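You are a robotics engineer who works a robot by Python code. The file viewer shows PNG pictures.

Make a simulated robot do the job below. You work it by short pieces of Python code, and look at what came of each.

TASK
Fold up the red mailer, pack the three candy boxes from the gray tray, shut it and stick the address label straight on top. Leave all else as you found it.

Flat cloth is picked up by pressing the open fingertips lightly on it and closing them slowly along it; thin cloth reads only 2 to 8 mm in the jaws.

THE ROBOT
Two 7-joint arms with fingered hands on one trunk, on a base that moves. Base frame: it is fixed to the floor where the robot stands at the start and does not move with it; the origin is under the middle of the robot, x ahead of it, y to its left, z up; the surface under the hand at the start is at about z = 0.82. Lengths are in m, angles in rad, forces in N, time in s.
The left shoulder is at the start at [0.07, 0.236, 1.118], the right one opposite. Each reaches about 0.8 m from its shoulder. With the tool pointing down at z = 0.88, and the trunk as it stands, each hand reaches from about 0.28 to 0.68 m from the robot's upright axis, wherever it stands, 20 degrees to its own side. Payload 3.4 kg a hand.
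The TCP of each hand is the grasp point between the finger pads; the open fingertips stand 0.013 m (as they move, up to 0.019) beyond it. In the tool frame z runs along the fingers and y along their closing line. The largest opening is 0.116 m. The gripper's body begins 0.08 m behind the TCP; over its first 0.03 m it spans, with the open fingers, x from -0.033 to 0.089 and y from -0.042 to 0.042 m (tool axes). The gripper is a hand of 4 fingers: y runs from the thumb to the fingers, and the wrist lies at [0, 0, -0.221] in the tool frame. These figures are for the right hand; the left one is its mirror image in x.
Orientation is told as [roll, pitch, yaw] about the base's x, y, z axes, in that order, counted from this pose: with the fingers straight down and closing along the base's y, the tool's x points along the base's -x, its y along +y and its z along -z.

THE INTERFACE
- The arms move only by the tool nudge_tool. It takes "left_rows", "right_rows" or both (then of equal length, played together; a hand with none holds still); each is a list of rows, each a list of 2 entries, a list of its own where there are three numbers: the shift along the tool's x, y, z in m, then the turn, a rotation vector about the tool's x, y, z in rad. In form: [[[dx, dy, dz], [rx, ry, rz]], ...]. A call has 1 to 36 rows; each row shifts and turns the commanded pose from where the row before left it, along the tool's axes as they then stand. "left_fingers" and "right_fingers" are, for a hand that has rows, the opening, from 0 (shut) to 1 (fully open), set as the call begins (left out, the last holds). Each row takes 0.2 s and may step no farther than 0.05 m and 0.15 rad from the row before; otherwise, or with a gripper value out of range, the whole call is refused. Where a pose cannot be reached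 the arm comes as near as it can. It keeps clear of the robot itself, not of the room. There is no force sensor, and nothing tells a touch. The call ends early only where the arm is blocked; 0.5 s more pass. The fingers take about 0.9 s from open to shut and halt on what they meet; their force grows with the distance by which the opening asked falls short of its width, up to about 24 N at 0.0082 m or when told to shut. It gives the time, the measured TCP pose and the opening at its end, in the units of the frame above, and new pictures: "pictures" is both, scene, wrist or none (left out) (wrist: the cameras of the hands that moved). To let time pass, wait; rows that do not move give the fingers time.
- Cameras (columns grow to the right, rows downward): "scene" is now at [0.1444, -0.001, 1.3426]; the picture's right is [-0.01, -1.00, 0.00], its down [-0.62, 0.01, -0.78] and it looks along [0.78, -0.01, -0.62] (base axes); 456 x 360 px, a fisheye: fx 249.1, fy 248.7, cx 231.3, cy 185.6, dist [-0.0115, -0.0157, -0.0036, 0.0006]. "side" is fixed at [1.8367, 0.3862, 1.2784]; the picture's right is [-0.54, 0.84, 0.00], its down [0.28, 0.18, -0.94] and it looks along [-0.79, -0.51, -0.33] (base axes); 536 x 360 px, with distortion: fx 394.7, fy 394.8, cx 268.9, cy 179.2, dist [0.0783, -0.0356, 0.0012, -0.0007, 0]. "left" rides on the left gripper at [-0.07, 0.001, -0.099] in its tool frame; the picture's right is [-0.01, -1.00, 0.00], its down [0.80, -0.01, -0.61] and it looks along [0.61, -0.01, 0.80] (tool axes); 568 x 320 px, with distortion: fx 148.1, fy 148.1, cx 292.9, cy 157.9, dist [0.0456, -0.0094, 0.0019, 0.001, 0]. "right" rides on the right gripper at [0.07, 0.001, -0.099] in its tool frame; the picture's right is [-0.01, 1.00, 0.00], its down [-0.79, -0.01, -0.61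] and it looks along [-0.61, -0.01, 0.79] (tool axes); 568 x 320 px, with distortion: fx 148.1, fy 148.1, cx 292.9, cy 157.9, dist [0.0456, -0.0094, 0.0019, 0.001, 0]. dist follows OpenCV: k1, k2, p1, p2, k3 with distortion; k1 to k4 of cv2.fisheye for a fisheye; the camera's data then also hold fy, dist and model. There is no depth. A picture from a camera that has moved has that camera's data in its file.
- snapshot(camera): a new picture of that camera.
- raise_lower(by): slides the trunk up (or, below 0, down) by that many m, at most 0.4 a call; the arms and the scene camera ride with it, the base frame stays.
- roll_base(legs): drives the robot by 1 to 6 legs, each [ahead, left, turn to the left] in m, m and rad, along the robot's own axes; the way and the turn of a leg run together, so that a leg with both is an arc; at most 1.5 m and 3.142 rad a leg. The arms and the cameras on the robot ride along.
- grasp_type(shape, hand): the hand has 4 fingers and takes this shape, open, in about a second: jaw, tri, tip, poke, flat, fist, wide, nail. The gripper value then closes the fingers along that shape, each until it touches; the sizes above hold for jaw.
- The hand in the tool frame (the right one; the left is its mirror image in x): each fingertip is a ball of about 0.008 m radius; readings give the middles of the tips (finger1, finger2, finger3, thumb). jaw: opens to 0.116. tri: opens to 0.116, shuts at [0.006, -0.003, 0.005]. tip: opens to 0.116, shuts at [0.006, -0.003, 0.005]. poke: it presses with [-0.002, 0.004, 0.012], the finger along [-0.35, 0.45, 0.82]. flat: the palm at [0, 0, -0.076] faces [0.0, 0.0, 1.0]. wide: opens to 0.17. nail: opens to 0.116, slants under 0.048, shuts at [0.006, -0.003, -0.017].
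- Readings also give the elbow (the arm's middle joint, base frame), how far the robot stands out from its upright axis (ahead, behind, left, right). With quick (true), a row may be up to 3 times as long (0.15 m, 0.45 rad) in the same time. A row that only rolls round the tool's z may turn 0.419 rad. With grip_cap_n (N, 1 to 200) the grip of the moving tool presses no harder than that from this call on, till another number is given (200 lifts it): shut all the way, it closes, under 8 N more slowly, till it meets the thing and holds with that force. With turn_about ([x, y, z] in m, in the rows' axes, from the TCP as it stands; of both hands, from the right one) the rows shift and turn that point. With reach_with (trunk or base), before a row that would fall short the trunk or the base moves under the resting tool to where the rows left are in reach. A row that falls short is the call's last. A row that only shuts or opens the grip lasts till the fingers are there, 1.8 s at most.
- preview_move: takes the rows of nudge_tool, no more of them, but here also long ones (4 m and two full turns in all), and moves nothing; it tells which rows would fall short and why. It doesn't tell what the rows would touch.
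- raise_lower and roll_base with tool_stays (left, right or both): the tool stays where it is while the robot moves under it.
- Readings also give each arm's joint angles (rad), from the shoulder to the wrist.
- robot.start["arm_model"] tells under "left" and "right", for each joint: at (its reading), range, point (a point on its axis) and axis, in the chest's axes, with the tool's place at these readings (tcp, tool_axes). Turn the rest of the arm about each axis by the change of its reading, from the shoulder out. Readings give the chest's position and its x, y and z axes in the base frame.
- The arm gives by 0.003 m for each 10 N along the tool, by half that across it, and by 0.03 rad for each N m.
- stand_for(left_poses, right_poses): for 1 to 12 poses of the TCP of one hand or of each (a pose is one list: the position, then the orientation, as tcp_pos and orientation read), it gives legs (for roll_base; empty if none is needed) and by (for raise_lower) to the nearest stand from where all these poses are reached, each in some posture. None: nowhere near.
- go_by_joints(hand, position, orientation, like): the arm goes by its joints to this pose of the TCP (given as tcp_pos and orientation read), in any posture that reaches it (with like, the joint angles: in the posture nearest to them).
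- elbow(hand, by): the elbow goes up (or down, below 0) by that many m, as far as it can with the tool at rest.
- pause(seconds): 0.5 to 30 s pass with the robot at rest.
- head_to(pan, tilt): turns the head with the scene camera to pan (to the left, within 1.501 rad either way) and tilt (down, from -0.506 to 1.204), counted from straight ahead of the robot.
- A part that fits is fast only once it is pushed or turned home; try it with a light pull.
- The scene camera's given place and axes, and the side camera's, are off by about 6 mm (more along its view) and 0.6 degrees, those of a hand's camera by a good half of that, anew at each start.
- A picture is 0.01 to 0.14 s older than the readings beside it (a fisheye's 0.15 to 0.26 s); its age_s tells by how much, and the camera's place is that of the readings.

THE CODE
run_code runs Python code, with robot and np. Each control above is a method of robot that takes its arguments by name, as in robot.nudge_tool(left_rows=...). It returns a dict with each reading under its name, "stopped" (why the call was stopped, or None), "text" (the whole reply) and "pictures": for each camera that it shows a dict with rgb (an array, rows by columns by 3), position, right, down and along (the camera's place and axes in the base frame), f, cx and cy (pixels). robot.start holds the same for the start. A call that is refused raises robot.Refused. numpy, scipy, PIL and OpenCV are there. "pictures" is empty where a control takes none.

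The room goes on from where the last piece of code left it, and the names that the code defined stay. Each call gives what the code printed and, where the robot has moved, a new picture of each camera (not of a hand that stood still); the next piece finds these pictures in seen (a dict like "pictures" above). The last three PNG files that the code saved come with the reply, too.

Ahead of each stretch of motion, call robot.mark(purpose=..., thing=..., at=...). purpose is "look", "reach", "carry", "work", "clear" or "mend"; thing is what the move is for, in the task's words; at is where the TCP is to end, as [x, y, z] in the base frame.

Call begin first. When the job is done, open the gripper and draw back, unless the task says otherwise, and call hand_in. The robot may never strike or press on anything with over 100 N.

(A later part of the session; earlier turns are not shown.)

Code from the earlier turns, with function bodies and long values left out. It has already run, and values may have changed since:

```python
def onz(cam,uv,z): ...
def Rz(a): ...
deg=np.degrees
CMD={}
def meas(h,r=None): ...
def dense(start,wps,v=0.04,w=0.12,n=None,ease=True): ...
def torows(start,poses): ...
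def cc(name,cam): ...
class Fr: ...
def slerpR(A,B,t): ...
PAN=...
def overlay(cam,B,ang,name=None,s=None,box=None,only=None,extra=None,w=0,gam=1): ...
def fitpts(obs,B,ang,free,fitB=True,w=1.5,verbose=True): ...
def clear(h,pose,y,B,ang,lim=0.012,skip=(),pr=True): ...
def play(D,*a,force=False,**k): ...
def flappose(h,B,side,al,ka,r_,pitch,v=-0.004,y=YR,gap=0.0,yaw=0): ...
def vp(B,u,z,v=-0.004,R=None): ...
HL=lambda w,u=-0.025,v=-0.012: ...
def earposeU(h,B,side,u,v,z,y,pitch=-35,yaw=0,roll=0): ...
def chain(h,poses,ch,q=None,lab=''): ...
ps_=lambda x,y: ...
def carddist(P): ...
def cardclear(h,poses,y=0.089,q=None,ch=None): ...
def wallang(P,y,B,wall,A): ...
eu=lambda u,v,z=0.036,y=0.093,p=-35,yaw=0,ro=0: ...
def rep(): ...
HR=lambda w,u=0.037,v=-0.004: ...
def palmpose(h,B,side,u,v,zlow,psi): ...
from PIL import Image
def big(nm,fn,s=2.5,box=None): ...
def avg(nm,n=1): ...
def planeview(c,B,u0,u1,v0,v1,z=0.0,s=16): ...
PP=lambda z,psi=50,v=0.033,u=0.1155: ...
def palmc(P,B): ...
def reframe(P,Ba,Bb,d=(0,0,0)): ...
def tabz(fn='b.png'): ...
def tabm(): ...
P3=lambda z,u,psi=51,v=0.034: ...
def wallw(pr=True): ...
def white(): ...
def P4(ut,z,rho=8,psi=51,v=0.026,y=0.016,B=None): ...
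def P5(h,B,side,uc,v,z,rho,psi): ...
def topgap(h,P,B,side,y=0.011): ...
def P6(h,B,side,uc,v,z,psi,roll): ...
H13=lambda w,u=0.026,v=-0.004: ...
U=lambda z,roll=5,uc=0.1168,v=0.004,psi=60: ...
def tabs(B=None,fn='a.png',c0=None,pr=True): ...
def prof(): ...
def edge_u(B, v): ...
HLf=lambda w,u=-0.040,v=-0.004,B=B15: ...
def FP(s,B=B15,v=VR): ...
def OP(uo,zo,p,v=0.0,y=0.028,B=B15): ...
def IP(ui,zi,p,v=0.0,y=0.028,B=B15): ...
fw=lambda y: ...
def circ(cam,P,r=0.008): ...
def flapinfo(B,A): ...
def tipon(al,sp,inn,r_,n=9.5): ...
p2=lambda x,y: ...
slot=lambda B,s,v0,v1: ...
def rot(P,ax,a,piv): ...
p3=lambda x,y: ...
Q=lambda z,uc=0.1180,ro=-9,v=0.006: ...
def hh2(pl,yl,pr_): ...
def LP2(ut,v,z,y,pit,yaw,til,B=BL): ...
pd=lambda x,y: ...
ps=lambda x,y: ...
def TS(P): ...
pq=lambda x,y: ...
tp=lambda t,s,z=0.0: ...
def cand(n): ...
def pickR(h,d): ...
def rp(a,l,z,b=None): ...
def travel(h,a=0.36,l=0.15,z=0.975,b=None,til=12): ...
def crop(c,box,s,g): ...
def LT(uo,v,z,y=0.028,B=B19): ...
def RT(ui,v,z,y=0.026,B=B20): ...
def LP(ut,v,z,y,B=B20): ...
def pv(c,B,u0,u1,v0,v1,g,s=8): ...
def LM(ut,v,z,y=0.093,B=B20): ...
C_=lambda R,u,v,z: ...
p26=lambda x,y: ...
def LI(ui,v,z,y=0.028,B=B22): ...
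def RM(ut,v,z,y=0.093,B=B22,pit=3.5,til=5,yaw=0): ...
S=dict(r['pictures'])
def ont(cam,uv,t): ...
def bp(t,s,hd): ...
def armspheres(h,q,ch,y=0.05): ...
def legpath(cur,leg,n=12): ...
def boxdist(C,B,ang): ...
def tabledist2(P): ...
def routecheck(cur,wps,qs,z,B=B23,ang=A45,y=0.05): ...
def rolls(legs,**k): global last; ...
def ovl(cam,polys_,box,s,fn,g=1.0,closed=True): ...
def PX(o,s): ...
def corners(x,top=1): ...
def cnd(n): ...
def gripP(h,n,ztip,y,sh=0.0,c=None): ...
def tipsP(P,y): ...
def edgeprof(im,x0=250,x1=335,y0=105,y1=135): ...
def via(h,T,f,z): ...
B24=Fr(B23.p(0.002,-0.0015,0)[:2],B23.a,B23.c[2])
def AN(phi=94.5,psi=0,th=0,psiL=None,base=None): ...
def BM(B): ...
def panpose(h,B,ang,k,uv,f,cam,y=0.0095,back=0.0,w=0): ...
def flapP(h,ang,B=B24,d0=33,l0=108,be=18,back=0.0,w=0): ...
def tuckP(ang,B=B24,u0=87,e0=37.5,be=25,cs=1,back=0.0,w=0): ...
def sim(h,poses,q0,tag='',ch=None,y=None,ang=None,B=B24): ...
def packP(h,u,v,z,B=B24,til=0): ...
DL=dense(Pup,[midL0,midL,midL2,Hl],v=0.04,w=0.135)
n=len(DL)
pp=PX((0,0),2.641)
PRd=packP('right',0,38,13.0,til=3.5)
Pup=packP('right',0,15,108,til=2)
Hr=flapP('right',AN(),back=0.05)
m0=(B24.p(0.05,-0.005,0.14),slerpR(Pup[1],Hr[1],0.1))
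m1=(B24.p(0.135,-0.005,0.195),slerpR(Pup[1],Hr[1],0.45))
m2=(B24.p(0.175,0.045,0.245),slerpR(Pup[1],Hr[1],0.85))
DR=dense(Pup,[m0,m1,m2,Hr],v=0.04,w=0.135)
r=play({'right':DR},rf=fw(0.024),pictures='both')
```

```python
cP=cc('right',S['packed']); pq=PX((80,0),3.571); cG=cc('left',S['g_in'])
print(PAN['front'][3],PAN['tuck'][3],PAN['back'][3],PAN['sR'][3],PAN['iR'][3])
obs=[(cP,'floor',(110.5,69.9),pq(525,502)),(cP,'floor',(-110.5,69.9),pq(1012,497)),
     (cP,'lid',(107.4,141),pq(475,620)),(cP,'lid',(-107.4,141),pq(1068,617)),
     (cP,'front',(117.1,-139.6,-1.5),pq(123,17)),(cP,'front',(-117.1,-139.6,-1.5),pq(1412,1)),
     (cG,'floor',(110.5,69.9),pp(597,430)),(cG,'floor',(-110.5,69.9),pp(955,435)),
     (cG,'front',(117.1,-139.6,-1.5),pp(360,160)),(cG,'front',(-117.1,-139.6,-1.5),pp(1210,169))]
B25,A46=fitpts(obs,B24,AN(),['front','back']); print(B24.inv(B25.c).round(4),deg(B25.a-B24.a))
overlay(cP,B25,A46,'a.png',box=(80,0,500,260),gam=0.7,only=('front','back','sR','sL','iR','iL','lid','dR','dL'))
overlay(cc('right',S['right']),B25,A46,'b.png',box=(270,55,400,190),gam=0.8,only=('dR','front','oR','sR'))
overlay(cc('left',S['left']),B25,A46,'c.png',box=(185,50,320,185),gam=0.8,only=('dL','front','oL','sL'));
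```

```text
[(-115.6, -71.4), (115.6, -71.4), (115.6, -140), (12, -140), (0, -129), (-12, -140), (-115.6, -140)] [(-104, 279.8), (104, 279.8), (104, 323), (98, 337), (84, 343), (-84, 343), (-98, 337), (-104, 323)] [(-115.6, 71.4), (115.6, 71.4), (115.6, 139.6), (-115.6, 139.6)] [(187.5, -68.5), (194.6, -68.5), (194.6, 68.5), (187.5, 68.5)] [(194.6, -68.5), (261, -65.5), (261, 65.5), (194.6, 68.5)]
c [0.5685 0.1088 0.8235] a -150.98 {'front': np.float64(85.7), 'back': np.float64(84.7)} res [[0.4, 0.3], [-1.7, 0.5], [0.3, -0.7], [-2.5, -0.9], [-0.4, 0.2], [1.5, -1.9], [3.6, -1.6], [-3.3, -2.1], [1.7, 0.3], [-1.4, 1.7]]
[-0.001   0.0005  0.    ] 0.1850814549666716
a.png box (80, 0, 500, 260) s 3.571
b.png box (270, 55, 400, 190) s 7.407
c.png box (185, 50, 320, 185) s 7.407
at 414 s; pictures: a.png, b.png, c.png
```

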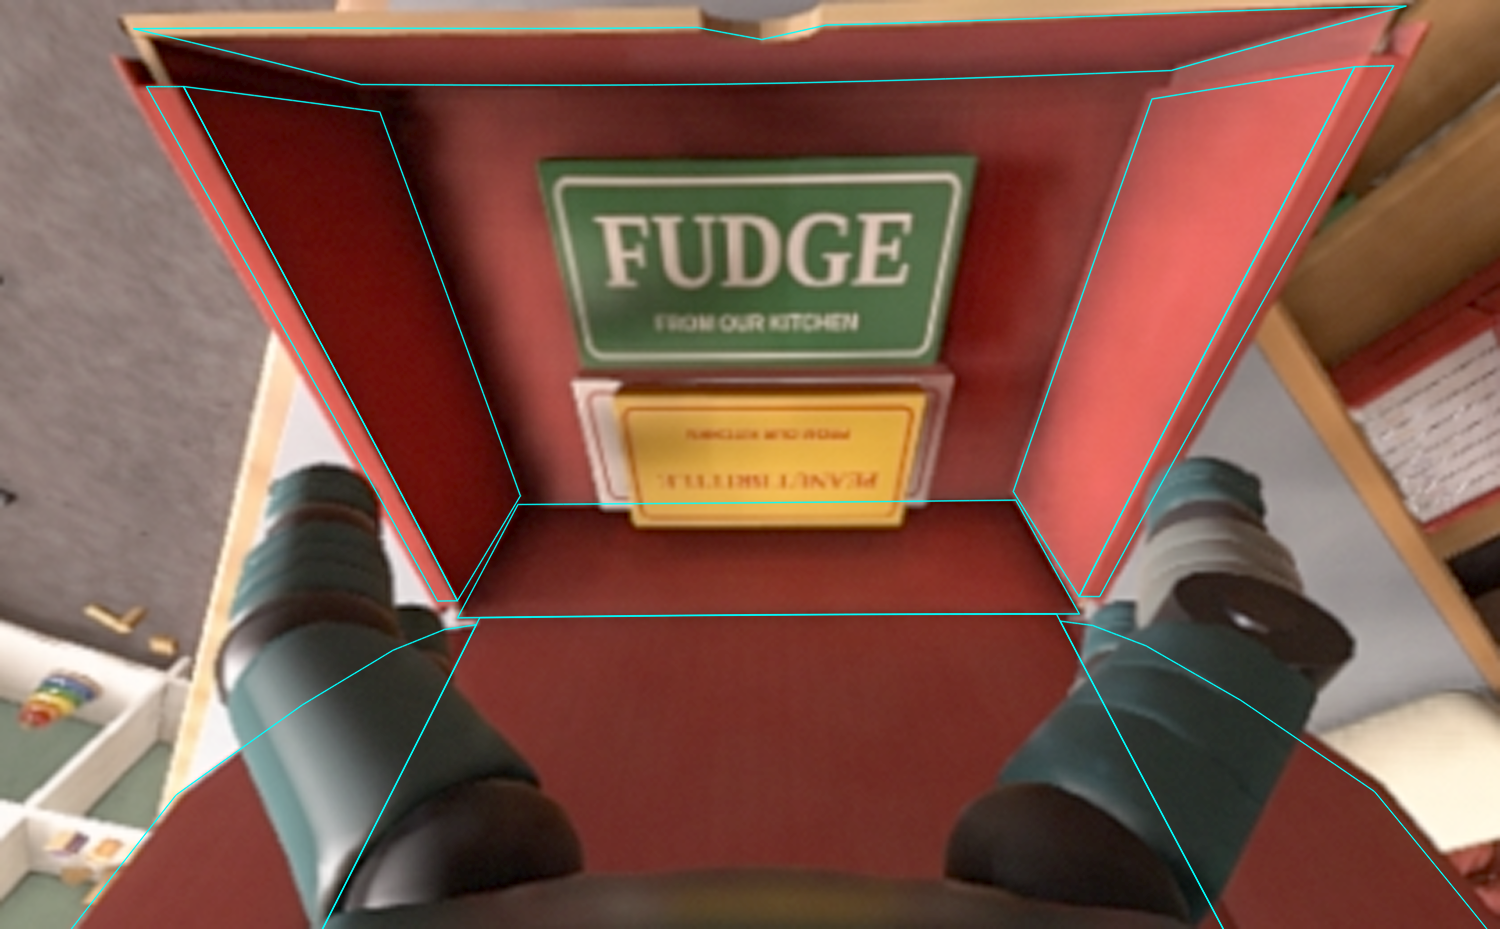

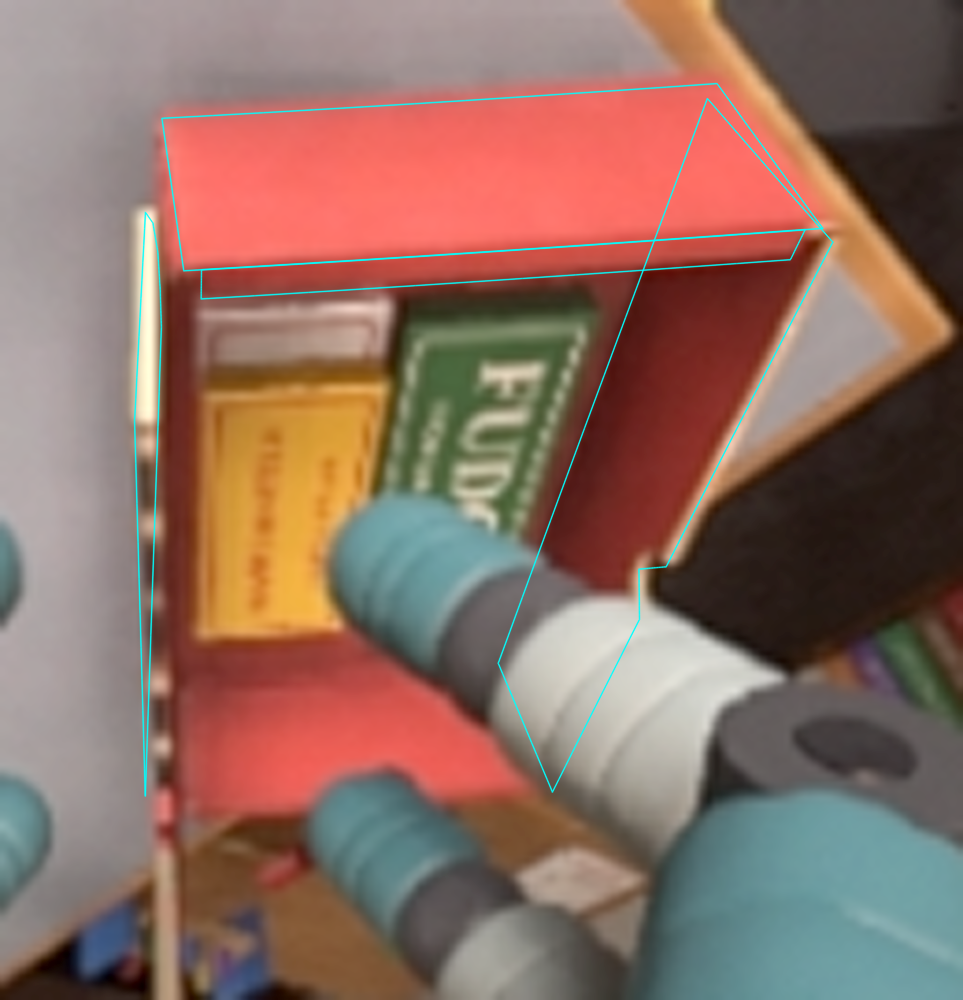

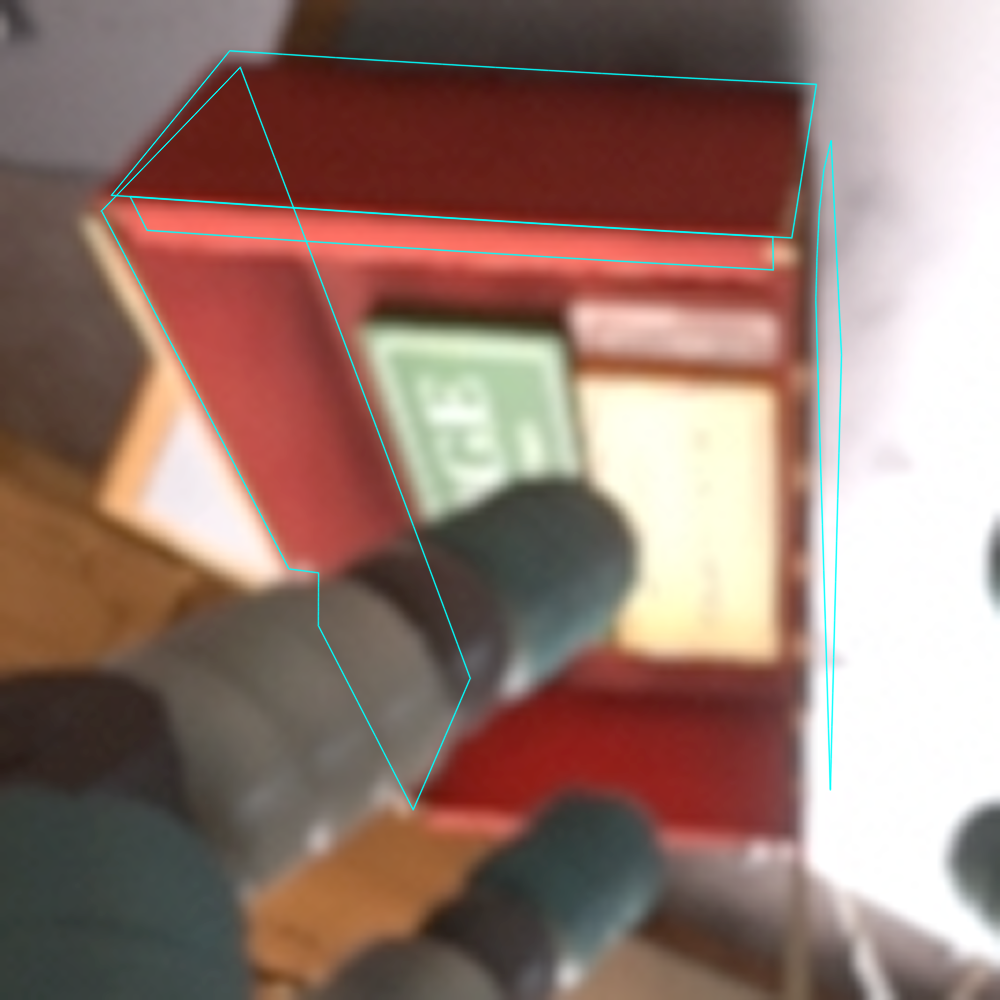

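```python
FP={h:flapP(h,AN()) for h in ('left','right')}
robot.mark(purpose='reach',thing='dust flaps',at=FP['right'][0].tolist())
r=play({h:dense(CMD[h],[FP[h]],n=4) for h in FP})
r=play({h:[FP[h]]*2 for h in FP},lf=0.0,rf=0.0,grip_cap_n=18,pictures='both'); S.update(r['pictures'])
print(r['left_fingertips'],r['right_fingertips'])
overlay(cc('scene',S['scene']),B24,AN(),'c.png',gam=0.7,only=('dR','dL','lid','tuck','back','front'));
overlay(cc('right',S['right']),B24,AN(),'a.png',box=(200,30,420,250),gam=0.8,only=('dR','front','oR','sR'));overlay(cc('left',S['left']),B24,AN(),'b.png',box=(170,30,390,250),gam=0.8,only=('dL','front','oL','sL'));
```

```text
left [0.7311 0.1013 0.9999] rpy [0.082 0.311 0.529] err mm [-1.4 -0.7 -0.6] rad [ 0.001 -0.002  0.   ] w 0.032 q [1.312, 0.541, -1.138, 1.201, 1.555, -1.642, -2.512] elb [0.7895, 0.4241, 1.158]
right [ 0.4848 -0.0356  0.9997] rpy [ 0.082 -0.314  0.476] err mm [-0.1 -1.3 -0.8] rad [-0.    -0.001 -0.002] w 0.0322 q [1.307, 0.532, -1.134, 1.208, 1.548, -1.637, -2.492] elb [0.1765, 0.0795, 1.1569]
t 416.1 stopped None base [0.3319, 0.5287, -1.063] chest [0.3328, 0.5227, 1.2163]
left [0.7332 0.1018 0.9995] rpy [0.082 0.309 0.529] err mm [ 0.7 -0.2 -1. ] rad [ 0.002 -0.004  0.   ] w 0.0002 q [1.312, 0.541, -1.138, 1.199, 1.553, -1.642, -2.513] elb [0.7938, 0.4237, 1.1608]
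right [ 0.4849 -0.0352  0.9998] rpy [ 0.081 -0.317  0.476] err mm [ 0.  -0.9 -0.7] rad [ 0.    -0.004 -0.002] w 0.0001 q [1.306, 0.534, -1.133, 1.211, 1.55, -1.635, -2.491] elb [0.1765, 0.0795, 1.1569]
t 418.2 stopped None base [0.3319, 0.5287, -1.063] chest [0.3327, 0.5224, 1.2163]
[[-0.0186, 0.0076, 0.0046], [0.0185, 0.0078, 0.0042], [0.0185, -0.0049, 0.0032], [-0.0183, -0.0053, 0.0034]] [[0.0192, 0.0077, 0.004], [-0.0195, 0.0068, 0.0056], [-0.0185, -0.0066, 0.0049], [0.0189, -0.0065, 0.0037]]
c.png box (134, 97, 301, 256) s 6.289
a.png box (200, 30, 420, 250) s 4.545
b.png box (170, 30, 390, 250) s 4.545
at 418 s; pictures: scene, right, left, side, c.png, a.png, b.png
```

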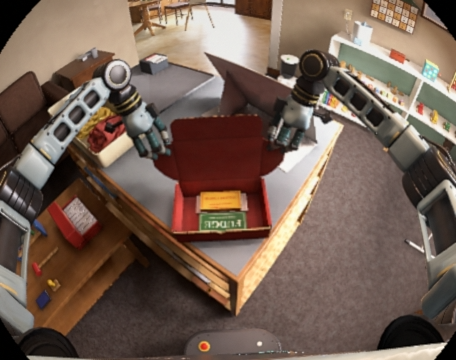

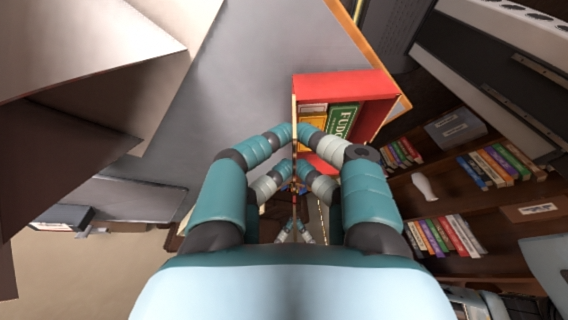

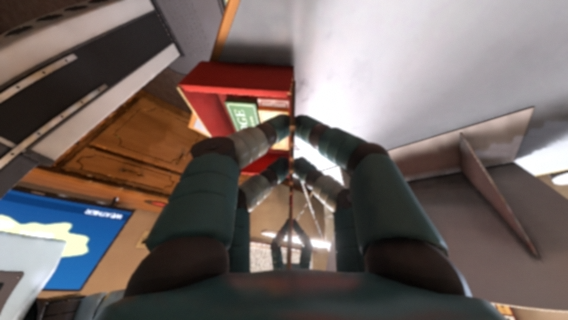

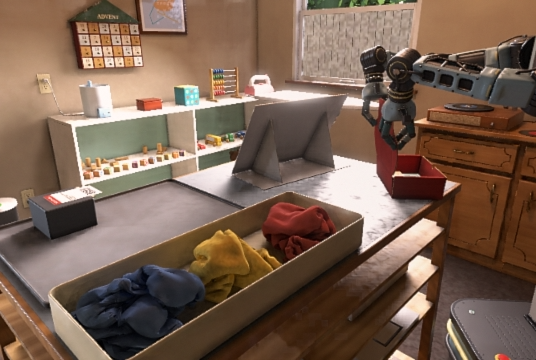

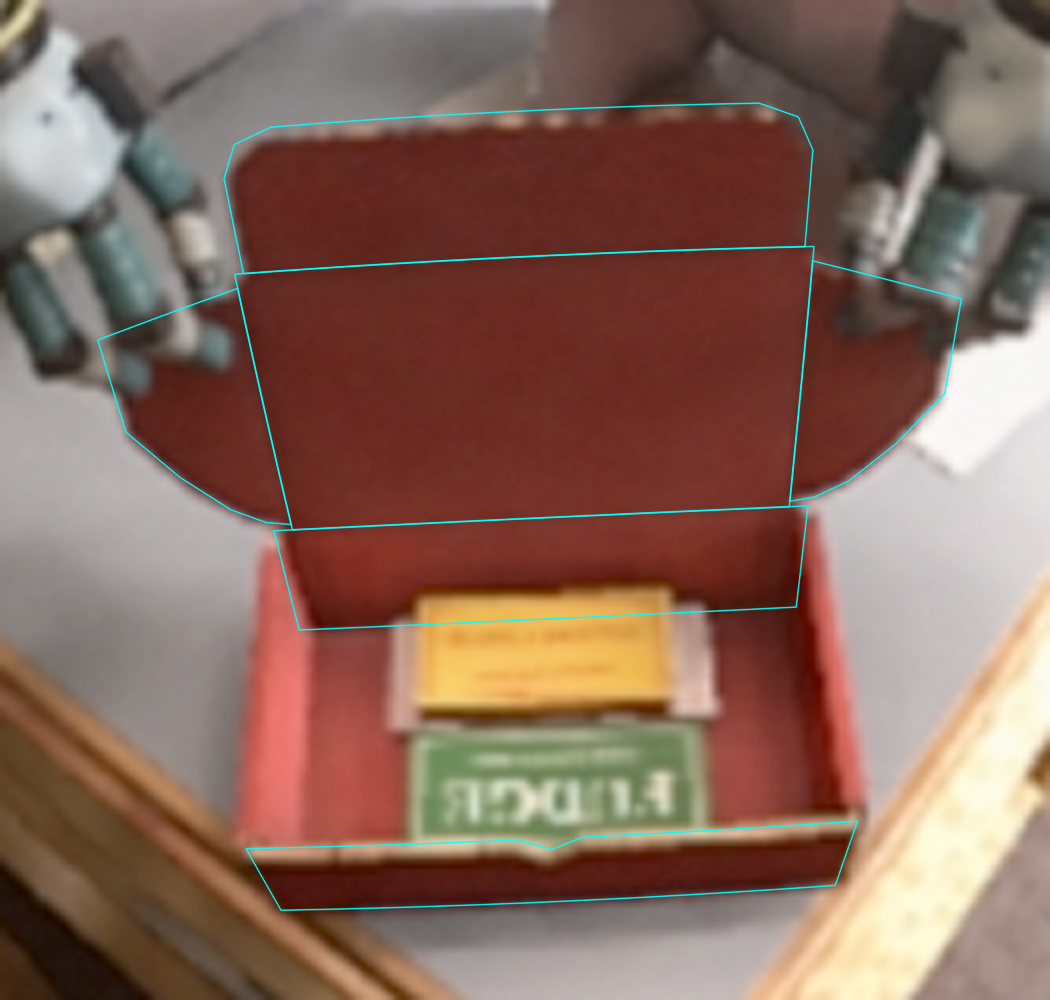

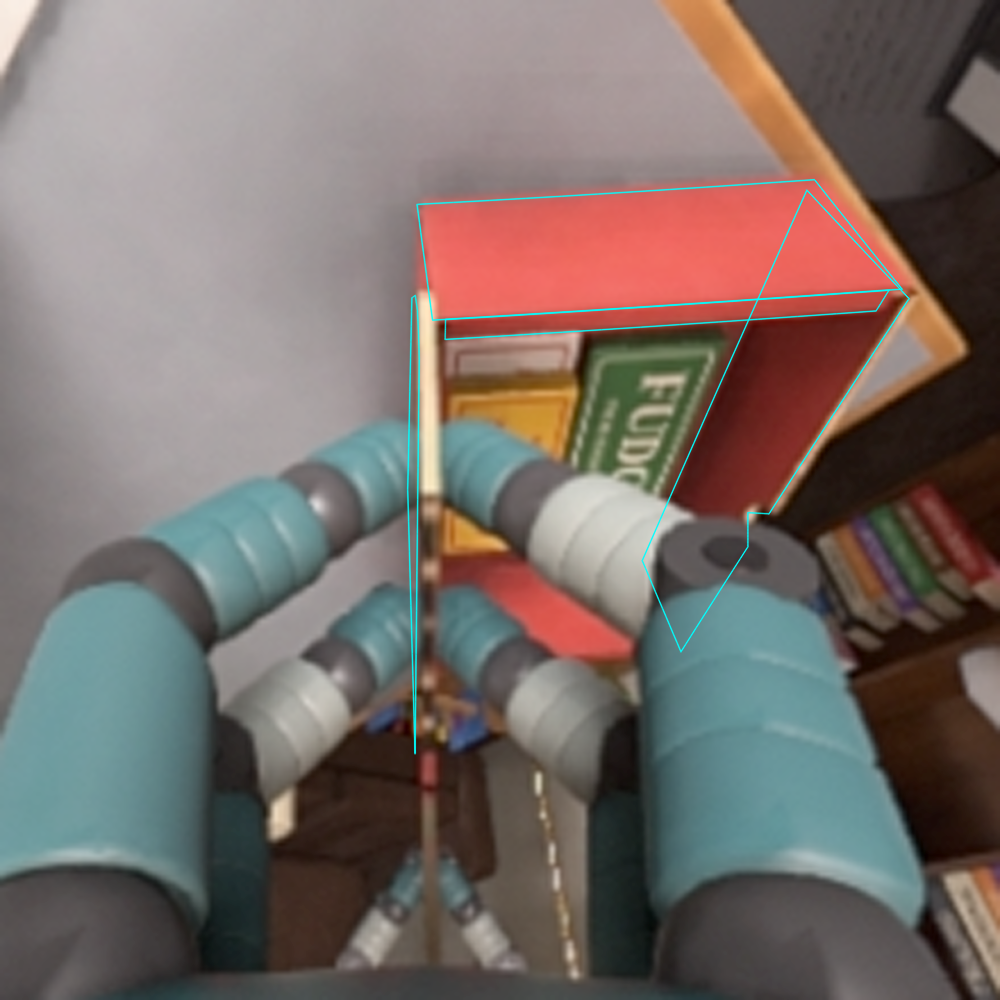

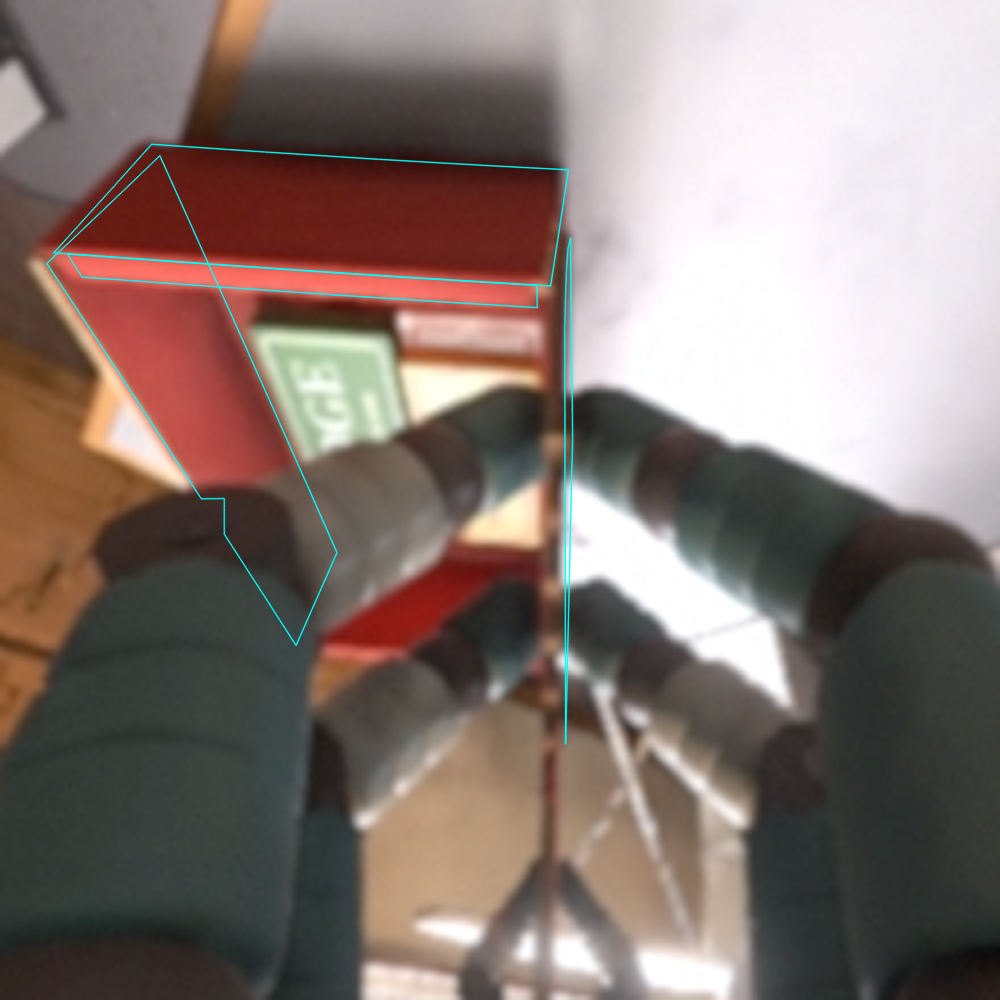

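```python
B26=Fr(B24.p(0,-0.0013,0)[:2],B24.a,B24.c[2]); W0=-1.3
print([np.linalg.norm(flapP(h,AN(),B26,w=W0)[0]-CMD[h][0]).round(4) for h in FP])
ss=np.r_[0.035,np.linspace(0.105,0.965,13),1.0]
seq=[(94.5-14.5*max(0,(s-0.4)/0.6)**1.5,96*s) for s in ss]
D={h:[flapP(h,AN(p,s),B26,w=W0) for p,s in seq] for h in FP}
print(max(np.linalg.norm(x[1]) for x in torows(CMD['left'],D['left'])))
robot.mark(purpose='work',thing='dust flaps',at=D['right'][-1][0].tolist())
r=play(D,pictures='both'); S.update(r['pictures']); print(r['left_fingertips'],r['right_fingertips'])
an=AN(*seq[-1]); ON=('dR','dL','lid','tuck','back','front','sR','sL')
overlay(cc('scene',S['scene']),B26,an,'c.png',gam=0.7,only=ON);
overlay(cc('right',S['right']),B26,an,'a.png',box=(200,0,500,250),gam=0.7,only=ON);overlay(cc('left',S['left']),B26,an,'b.png',box=(90,0,390,250),gam=0.7,only=ON);
```

```text
[np.float64(0.0001), np.float64(0.0001)]
0.12739393157017995
left [0.6702 0.1388 0.9947] rpy [0.023 0.489 2.187] err mm [-0.4 -0.6  1.4] rad [-0.002  0.001 -0.001] w 0.0002 q [1.213, 0.667, -1.265, 2.035, 0.871, -1.644, -0.229] elb [0.8083, 0.4581, 1.1359]
right [0.4861 0.0383 0.9925] rpy [ 0.029 -0.486 -1.182] err mm [-0.3  0.3 -0.8] rad [ 0.004 -0.006  0.002] w 0.0001 q [1.196, 0.635, -1.251, 2.025, 0.853, -1.662, -0.218] elb [0.1436, 0.0901, 1.1296]
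t 421.9 stopped None base [0.3319, 0.5287, -1.063] chest [0.3318, 0.524, 1.2118]
[[-0.0186, 0.0076, 0.0046], [0.0181, 0.0095, 0.0037], [0.0186, -0.0041, 0.0041], [-0.0183, -0.0053, 0.0034]] [[0.0192, 0.0077, 0.004], [-0.0195, 0.0068, 0.0056], [-0.0185, -0.0066, 0.0049], [0.0189, -0.0065, 0.0037]]
c.png box (151, 112, 286, 256) s 6.944
a.png box (200, 0, 500, 250) s 4.0
b.png box (90, 0, 390, 250) s 4.0
at 422 s; pictures: scene, right, left, side, c.png, a.png, b.png
```

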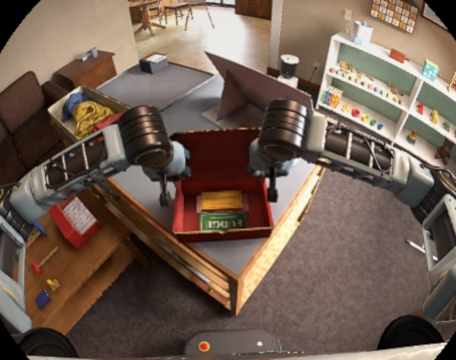

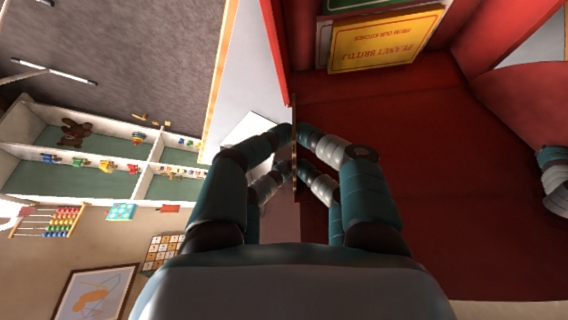

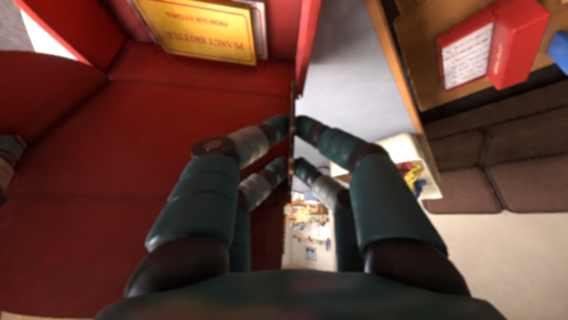

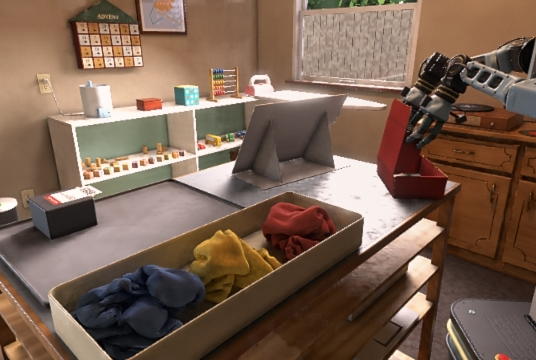

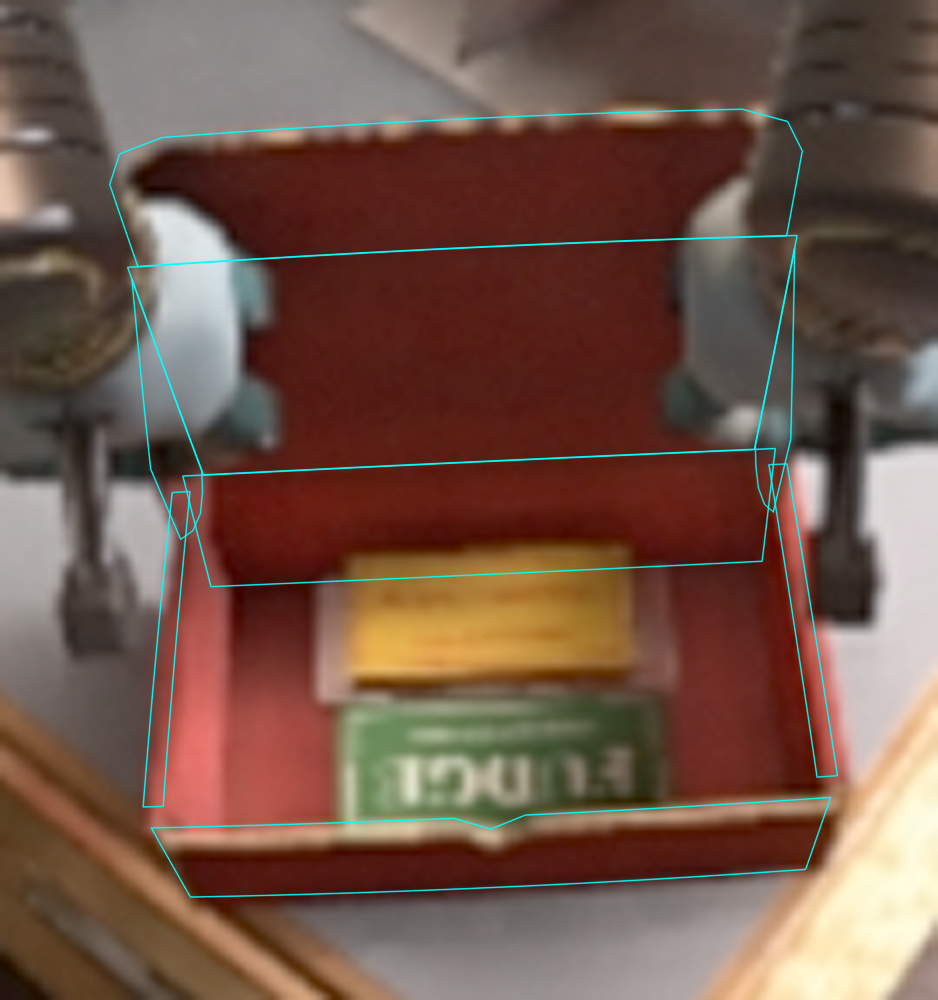

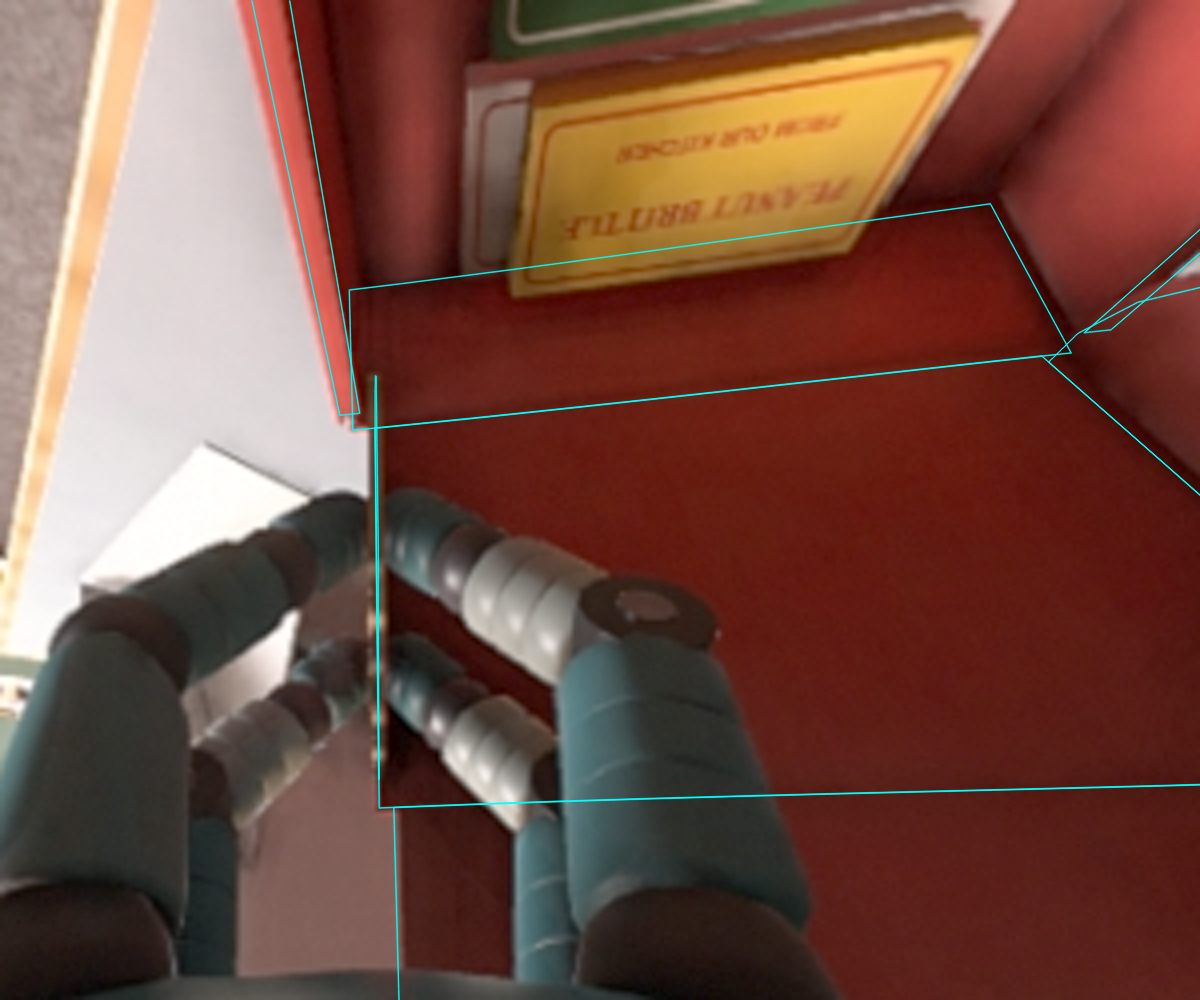

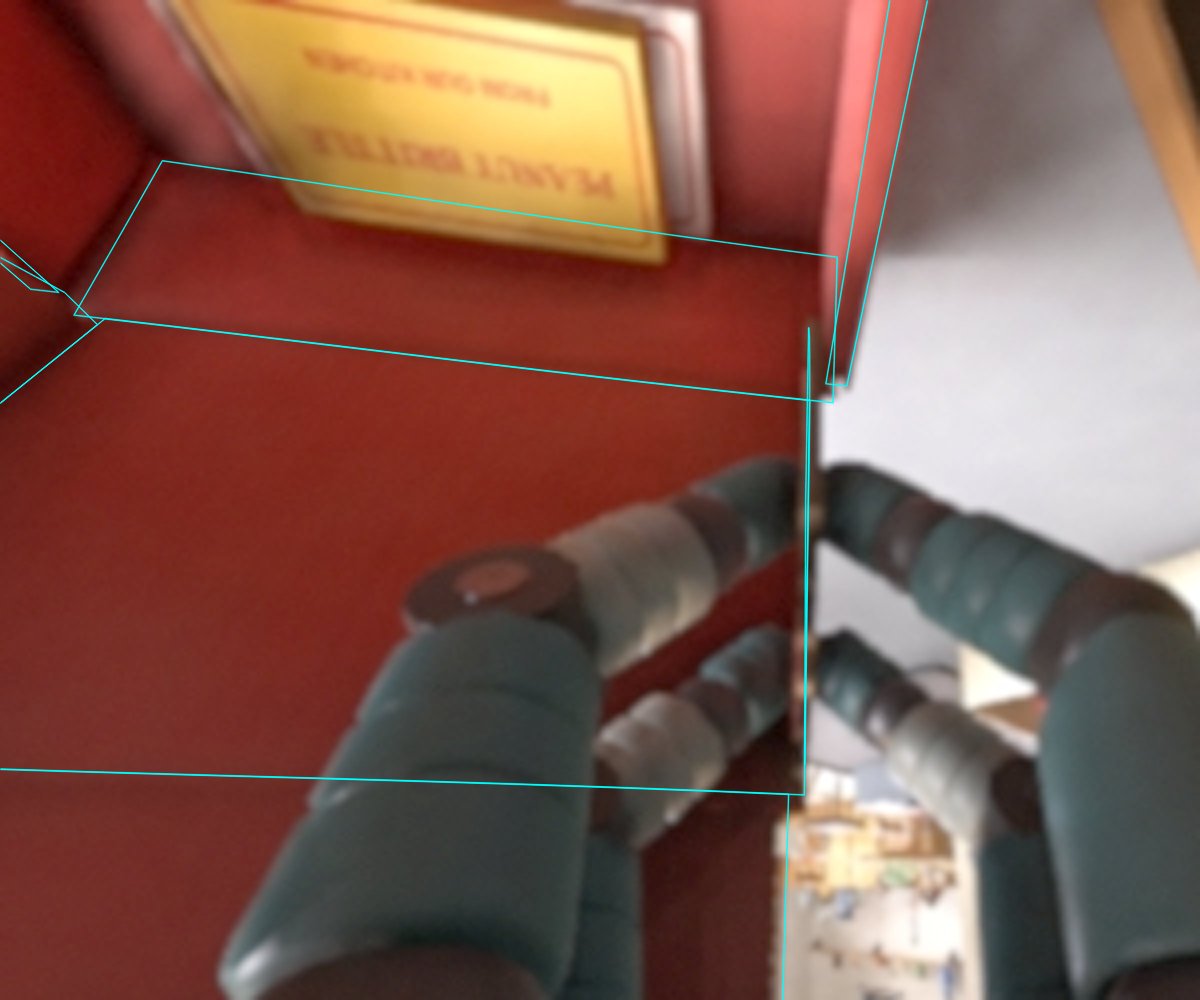

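```python
phis=80-41*np.r_[0.06,np.linspace(0.18,0.94,7),1.0]
D={h:[flapP(h,AN(p,96-(3*max(0,(50-p)/11))),B26,w=W0) for p in phis] for h in FP}
robot.mark(purpose='work',thing='lid',at=D['right'][-1][0].tolist())
r=play(D,pictures='both'); S.update(r['pictures']); print(r['left_fingertips'],r['right_fingertips'])
an=AN(39,93); S['side']=robot.snapshot(camera='side')['pictures']['side']
overlay(cc('side',S['side']),B26,an,'c.png',box=(365,110,485,215),gam=0.7,only=ON+('oL',));
overlay(cc('right',S['right']),B26,an,'a.png',box=(200,0,568,300),gam=0.6,only=ON);overlay(cc('left',S['left']),B26,an,'b.png',box=(20,0,390,300),gam=0.6,only=ON);
```

```text
left [0.6453 0.1883 0.9357] rpy [0.12  1.201 2.221] err mm [-0.3 -0.1  2.3] rad [-0.001  0.002  0.002] w 0.0002 q [0.948, 0.764, -1.799, 2.295, -0.41, -1.604, 0.223] elb [0.8024, 0.5097, 1.0786]
right [0.4586 0.0844 0.9332] rpy [ 0.124 -1.205 -1.213] err mm [ 0.3 -0.8 -0.2] rad [-0.002 -0.005  0.003] w 0.0001 q [0.948, 0.724, -1.803, 2.274, -0.407, -1.625, 0.225] elb [0.1028, 0.1155, 1.0738]
t 424.3 stopped None base [0.3319, 0.5287, -1.063] chest [0.3321, 0.5248, 1.2128]
[[-0.0186, 0.0076, 0.0046], [0.0181, 0.0095, 0.0037], [0.0186, -0.0041, 0.0041], [-0.0183, -0.0053, 0.0034]] [[0.0192, 0.0077, 0.004], [-0.0195, 0.0068, 0.0056], [-0.0185, -0.0066, 0.0049], [0.0189, -0.0065, 0.0037]]
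c.png box (365, 110, 485, 215) s 9.524
a.png box (200, 0, 568, 300) s 3.333
b.png box (20, 0, 390, 300) s 3.333
at 424 s; pictures: scene, right, left, side, c.png, a.png, b.png
```

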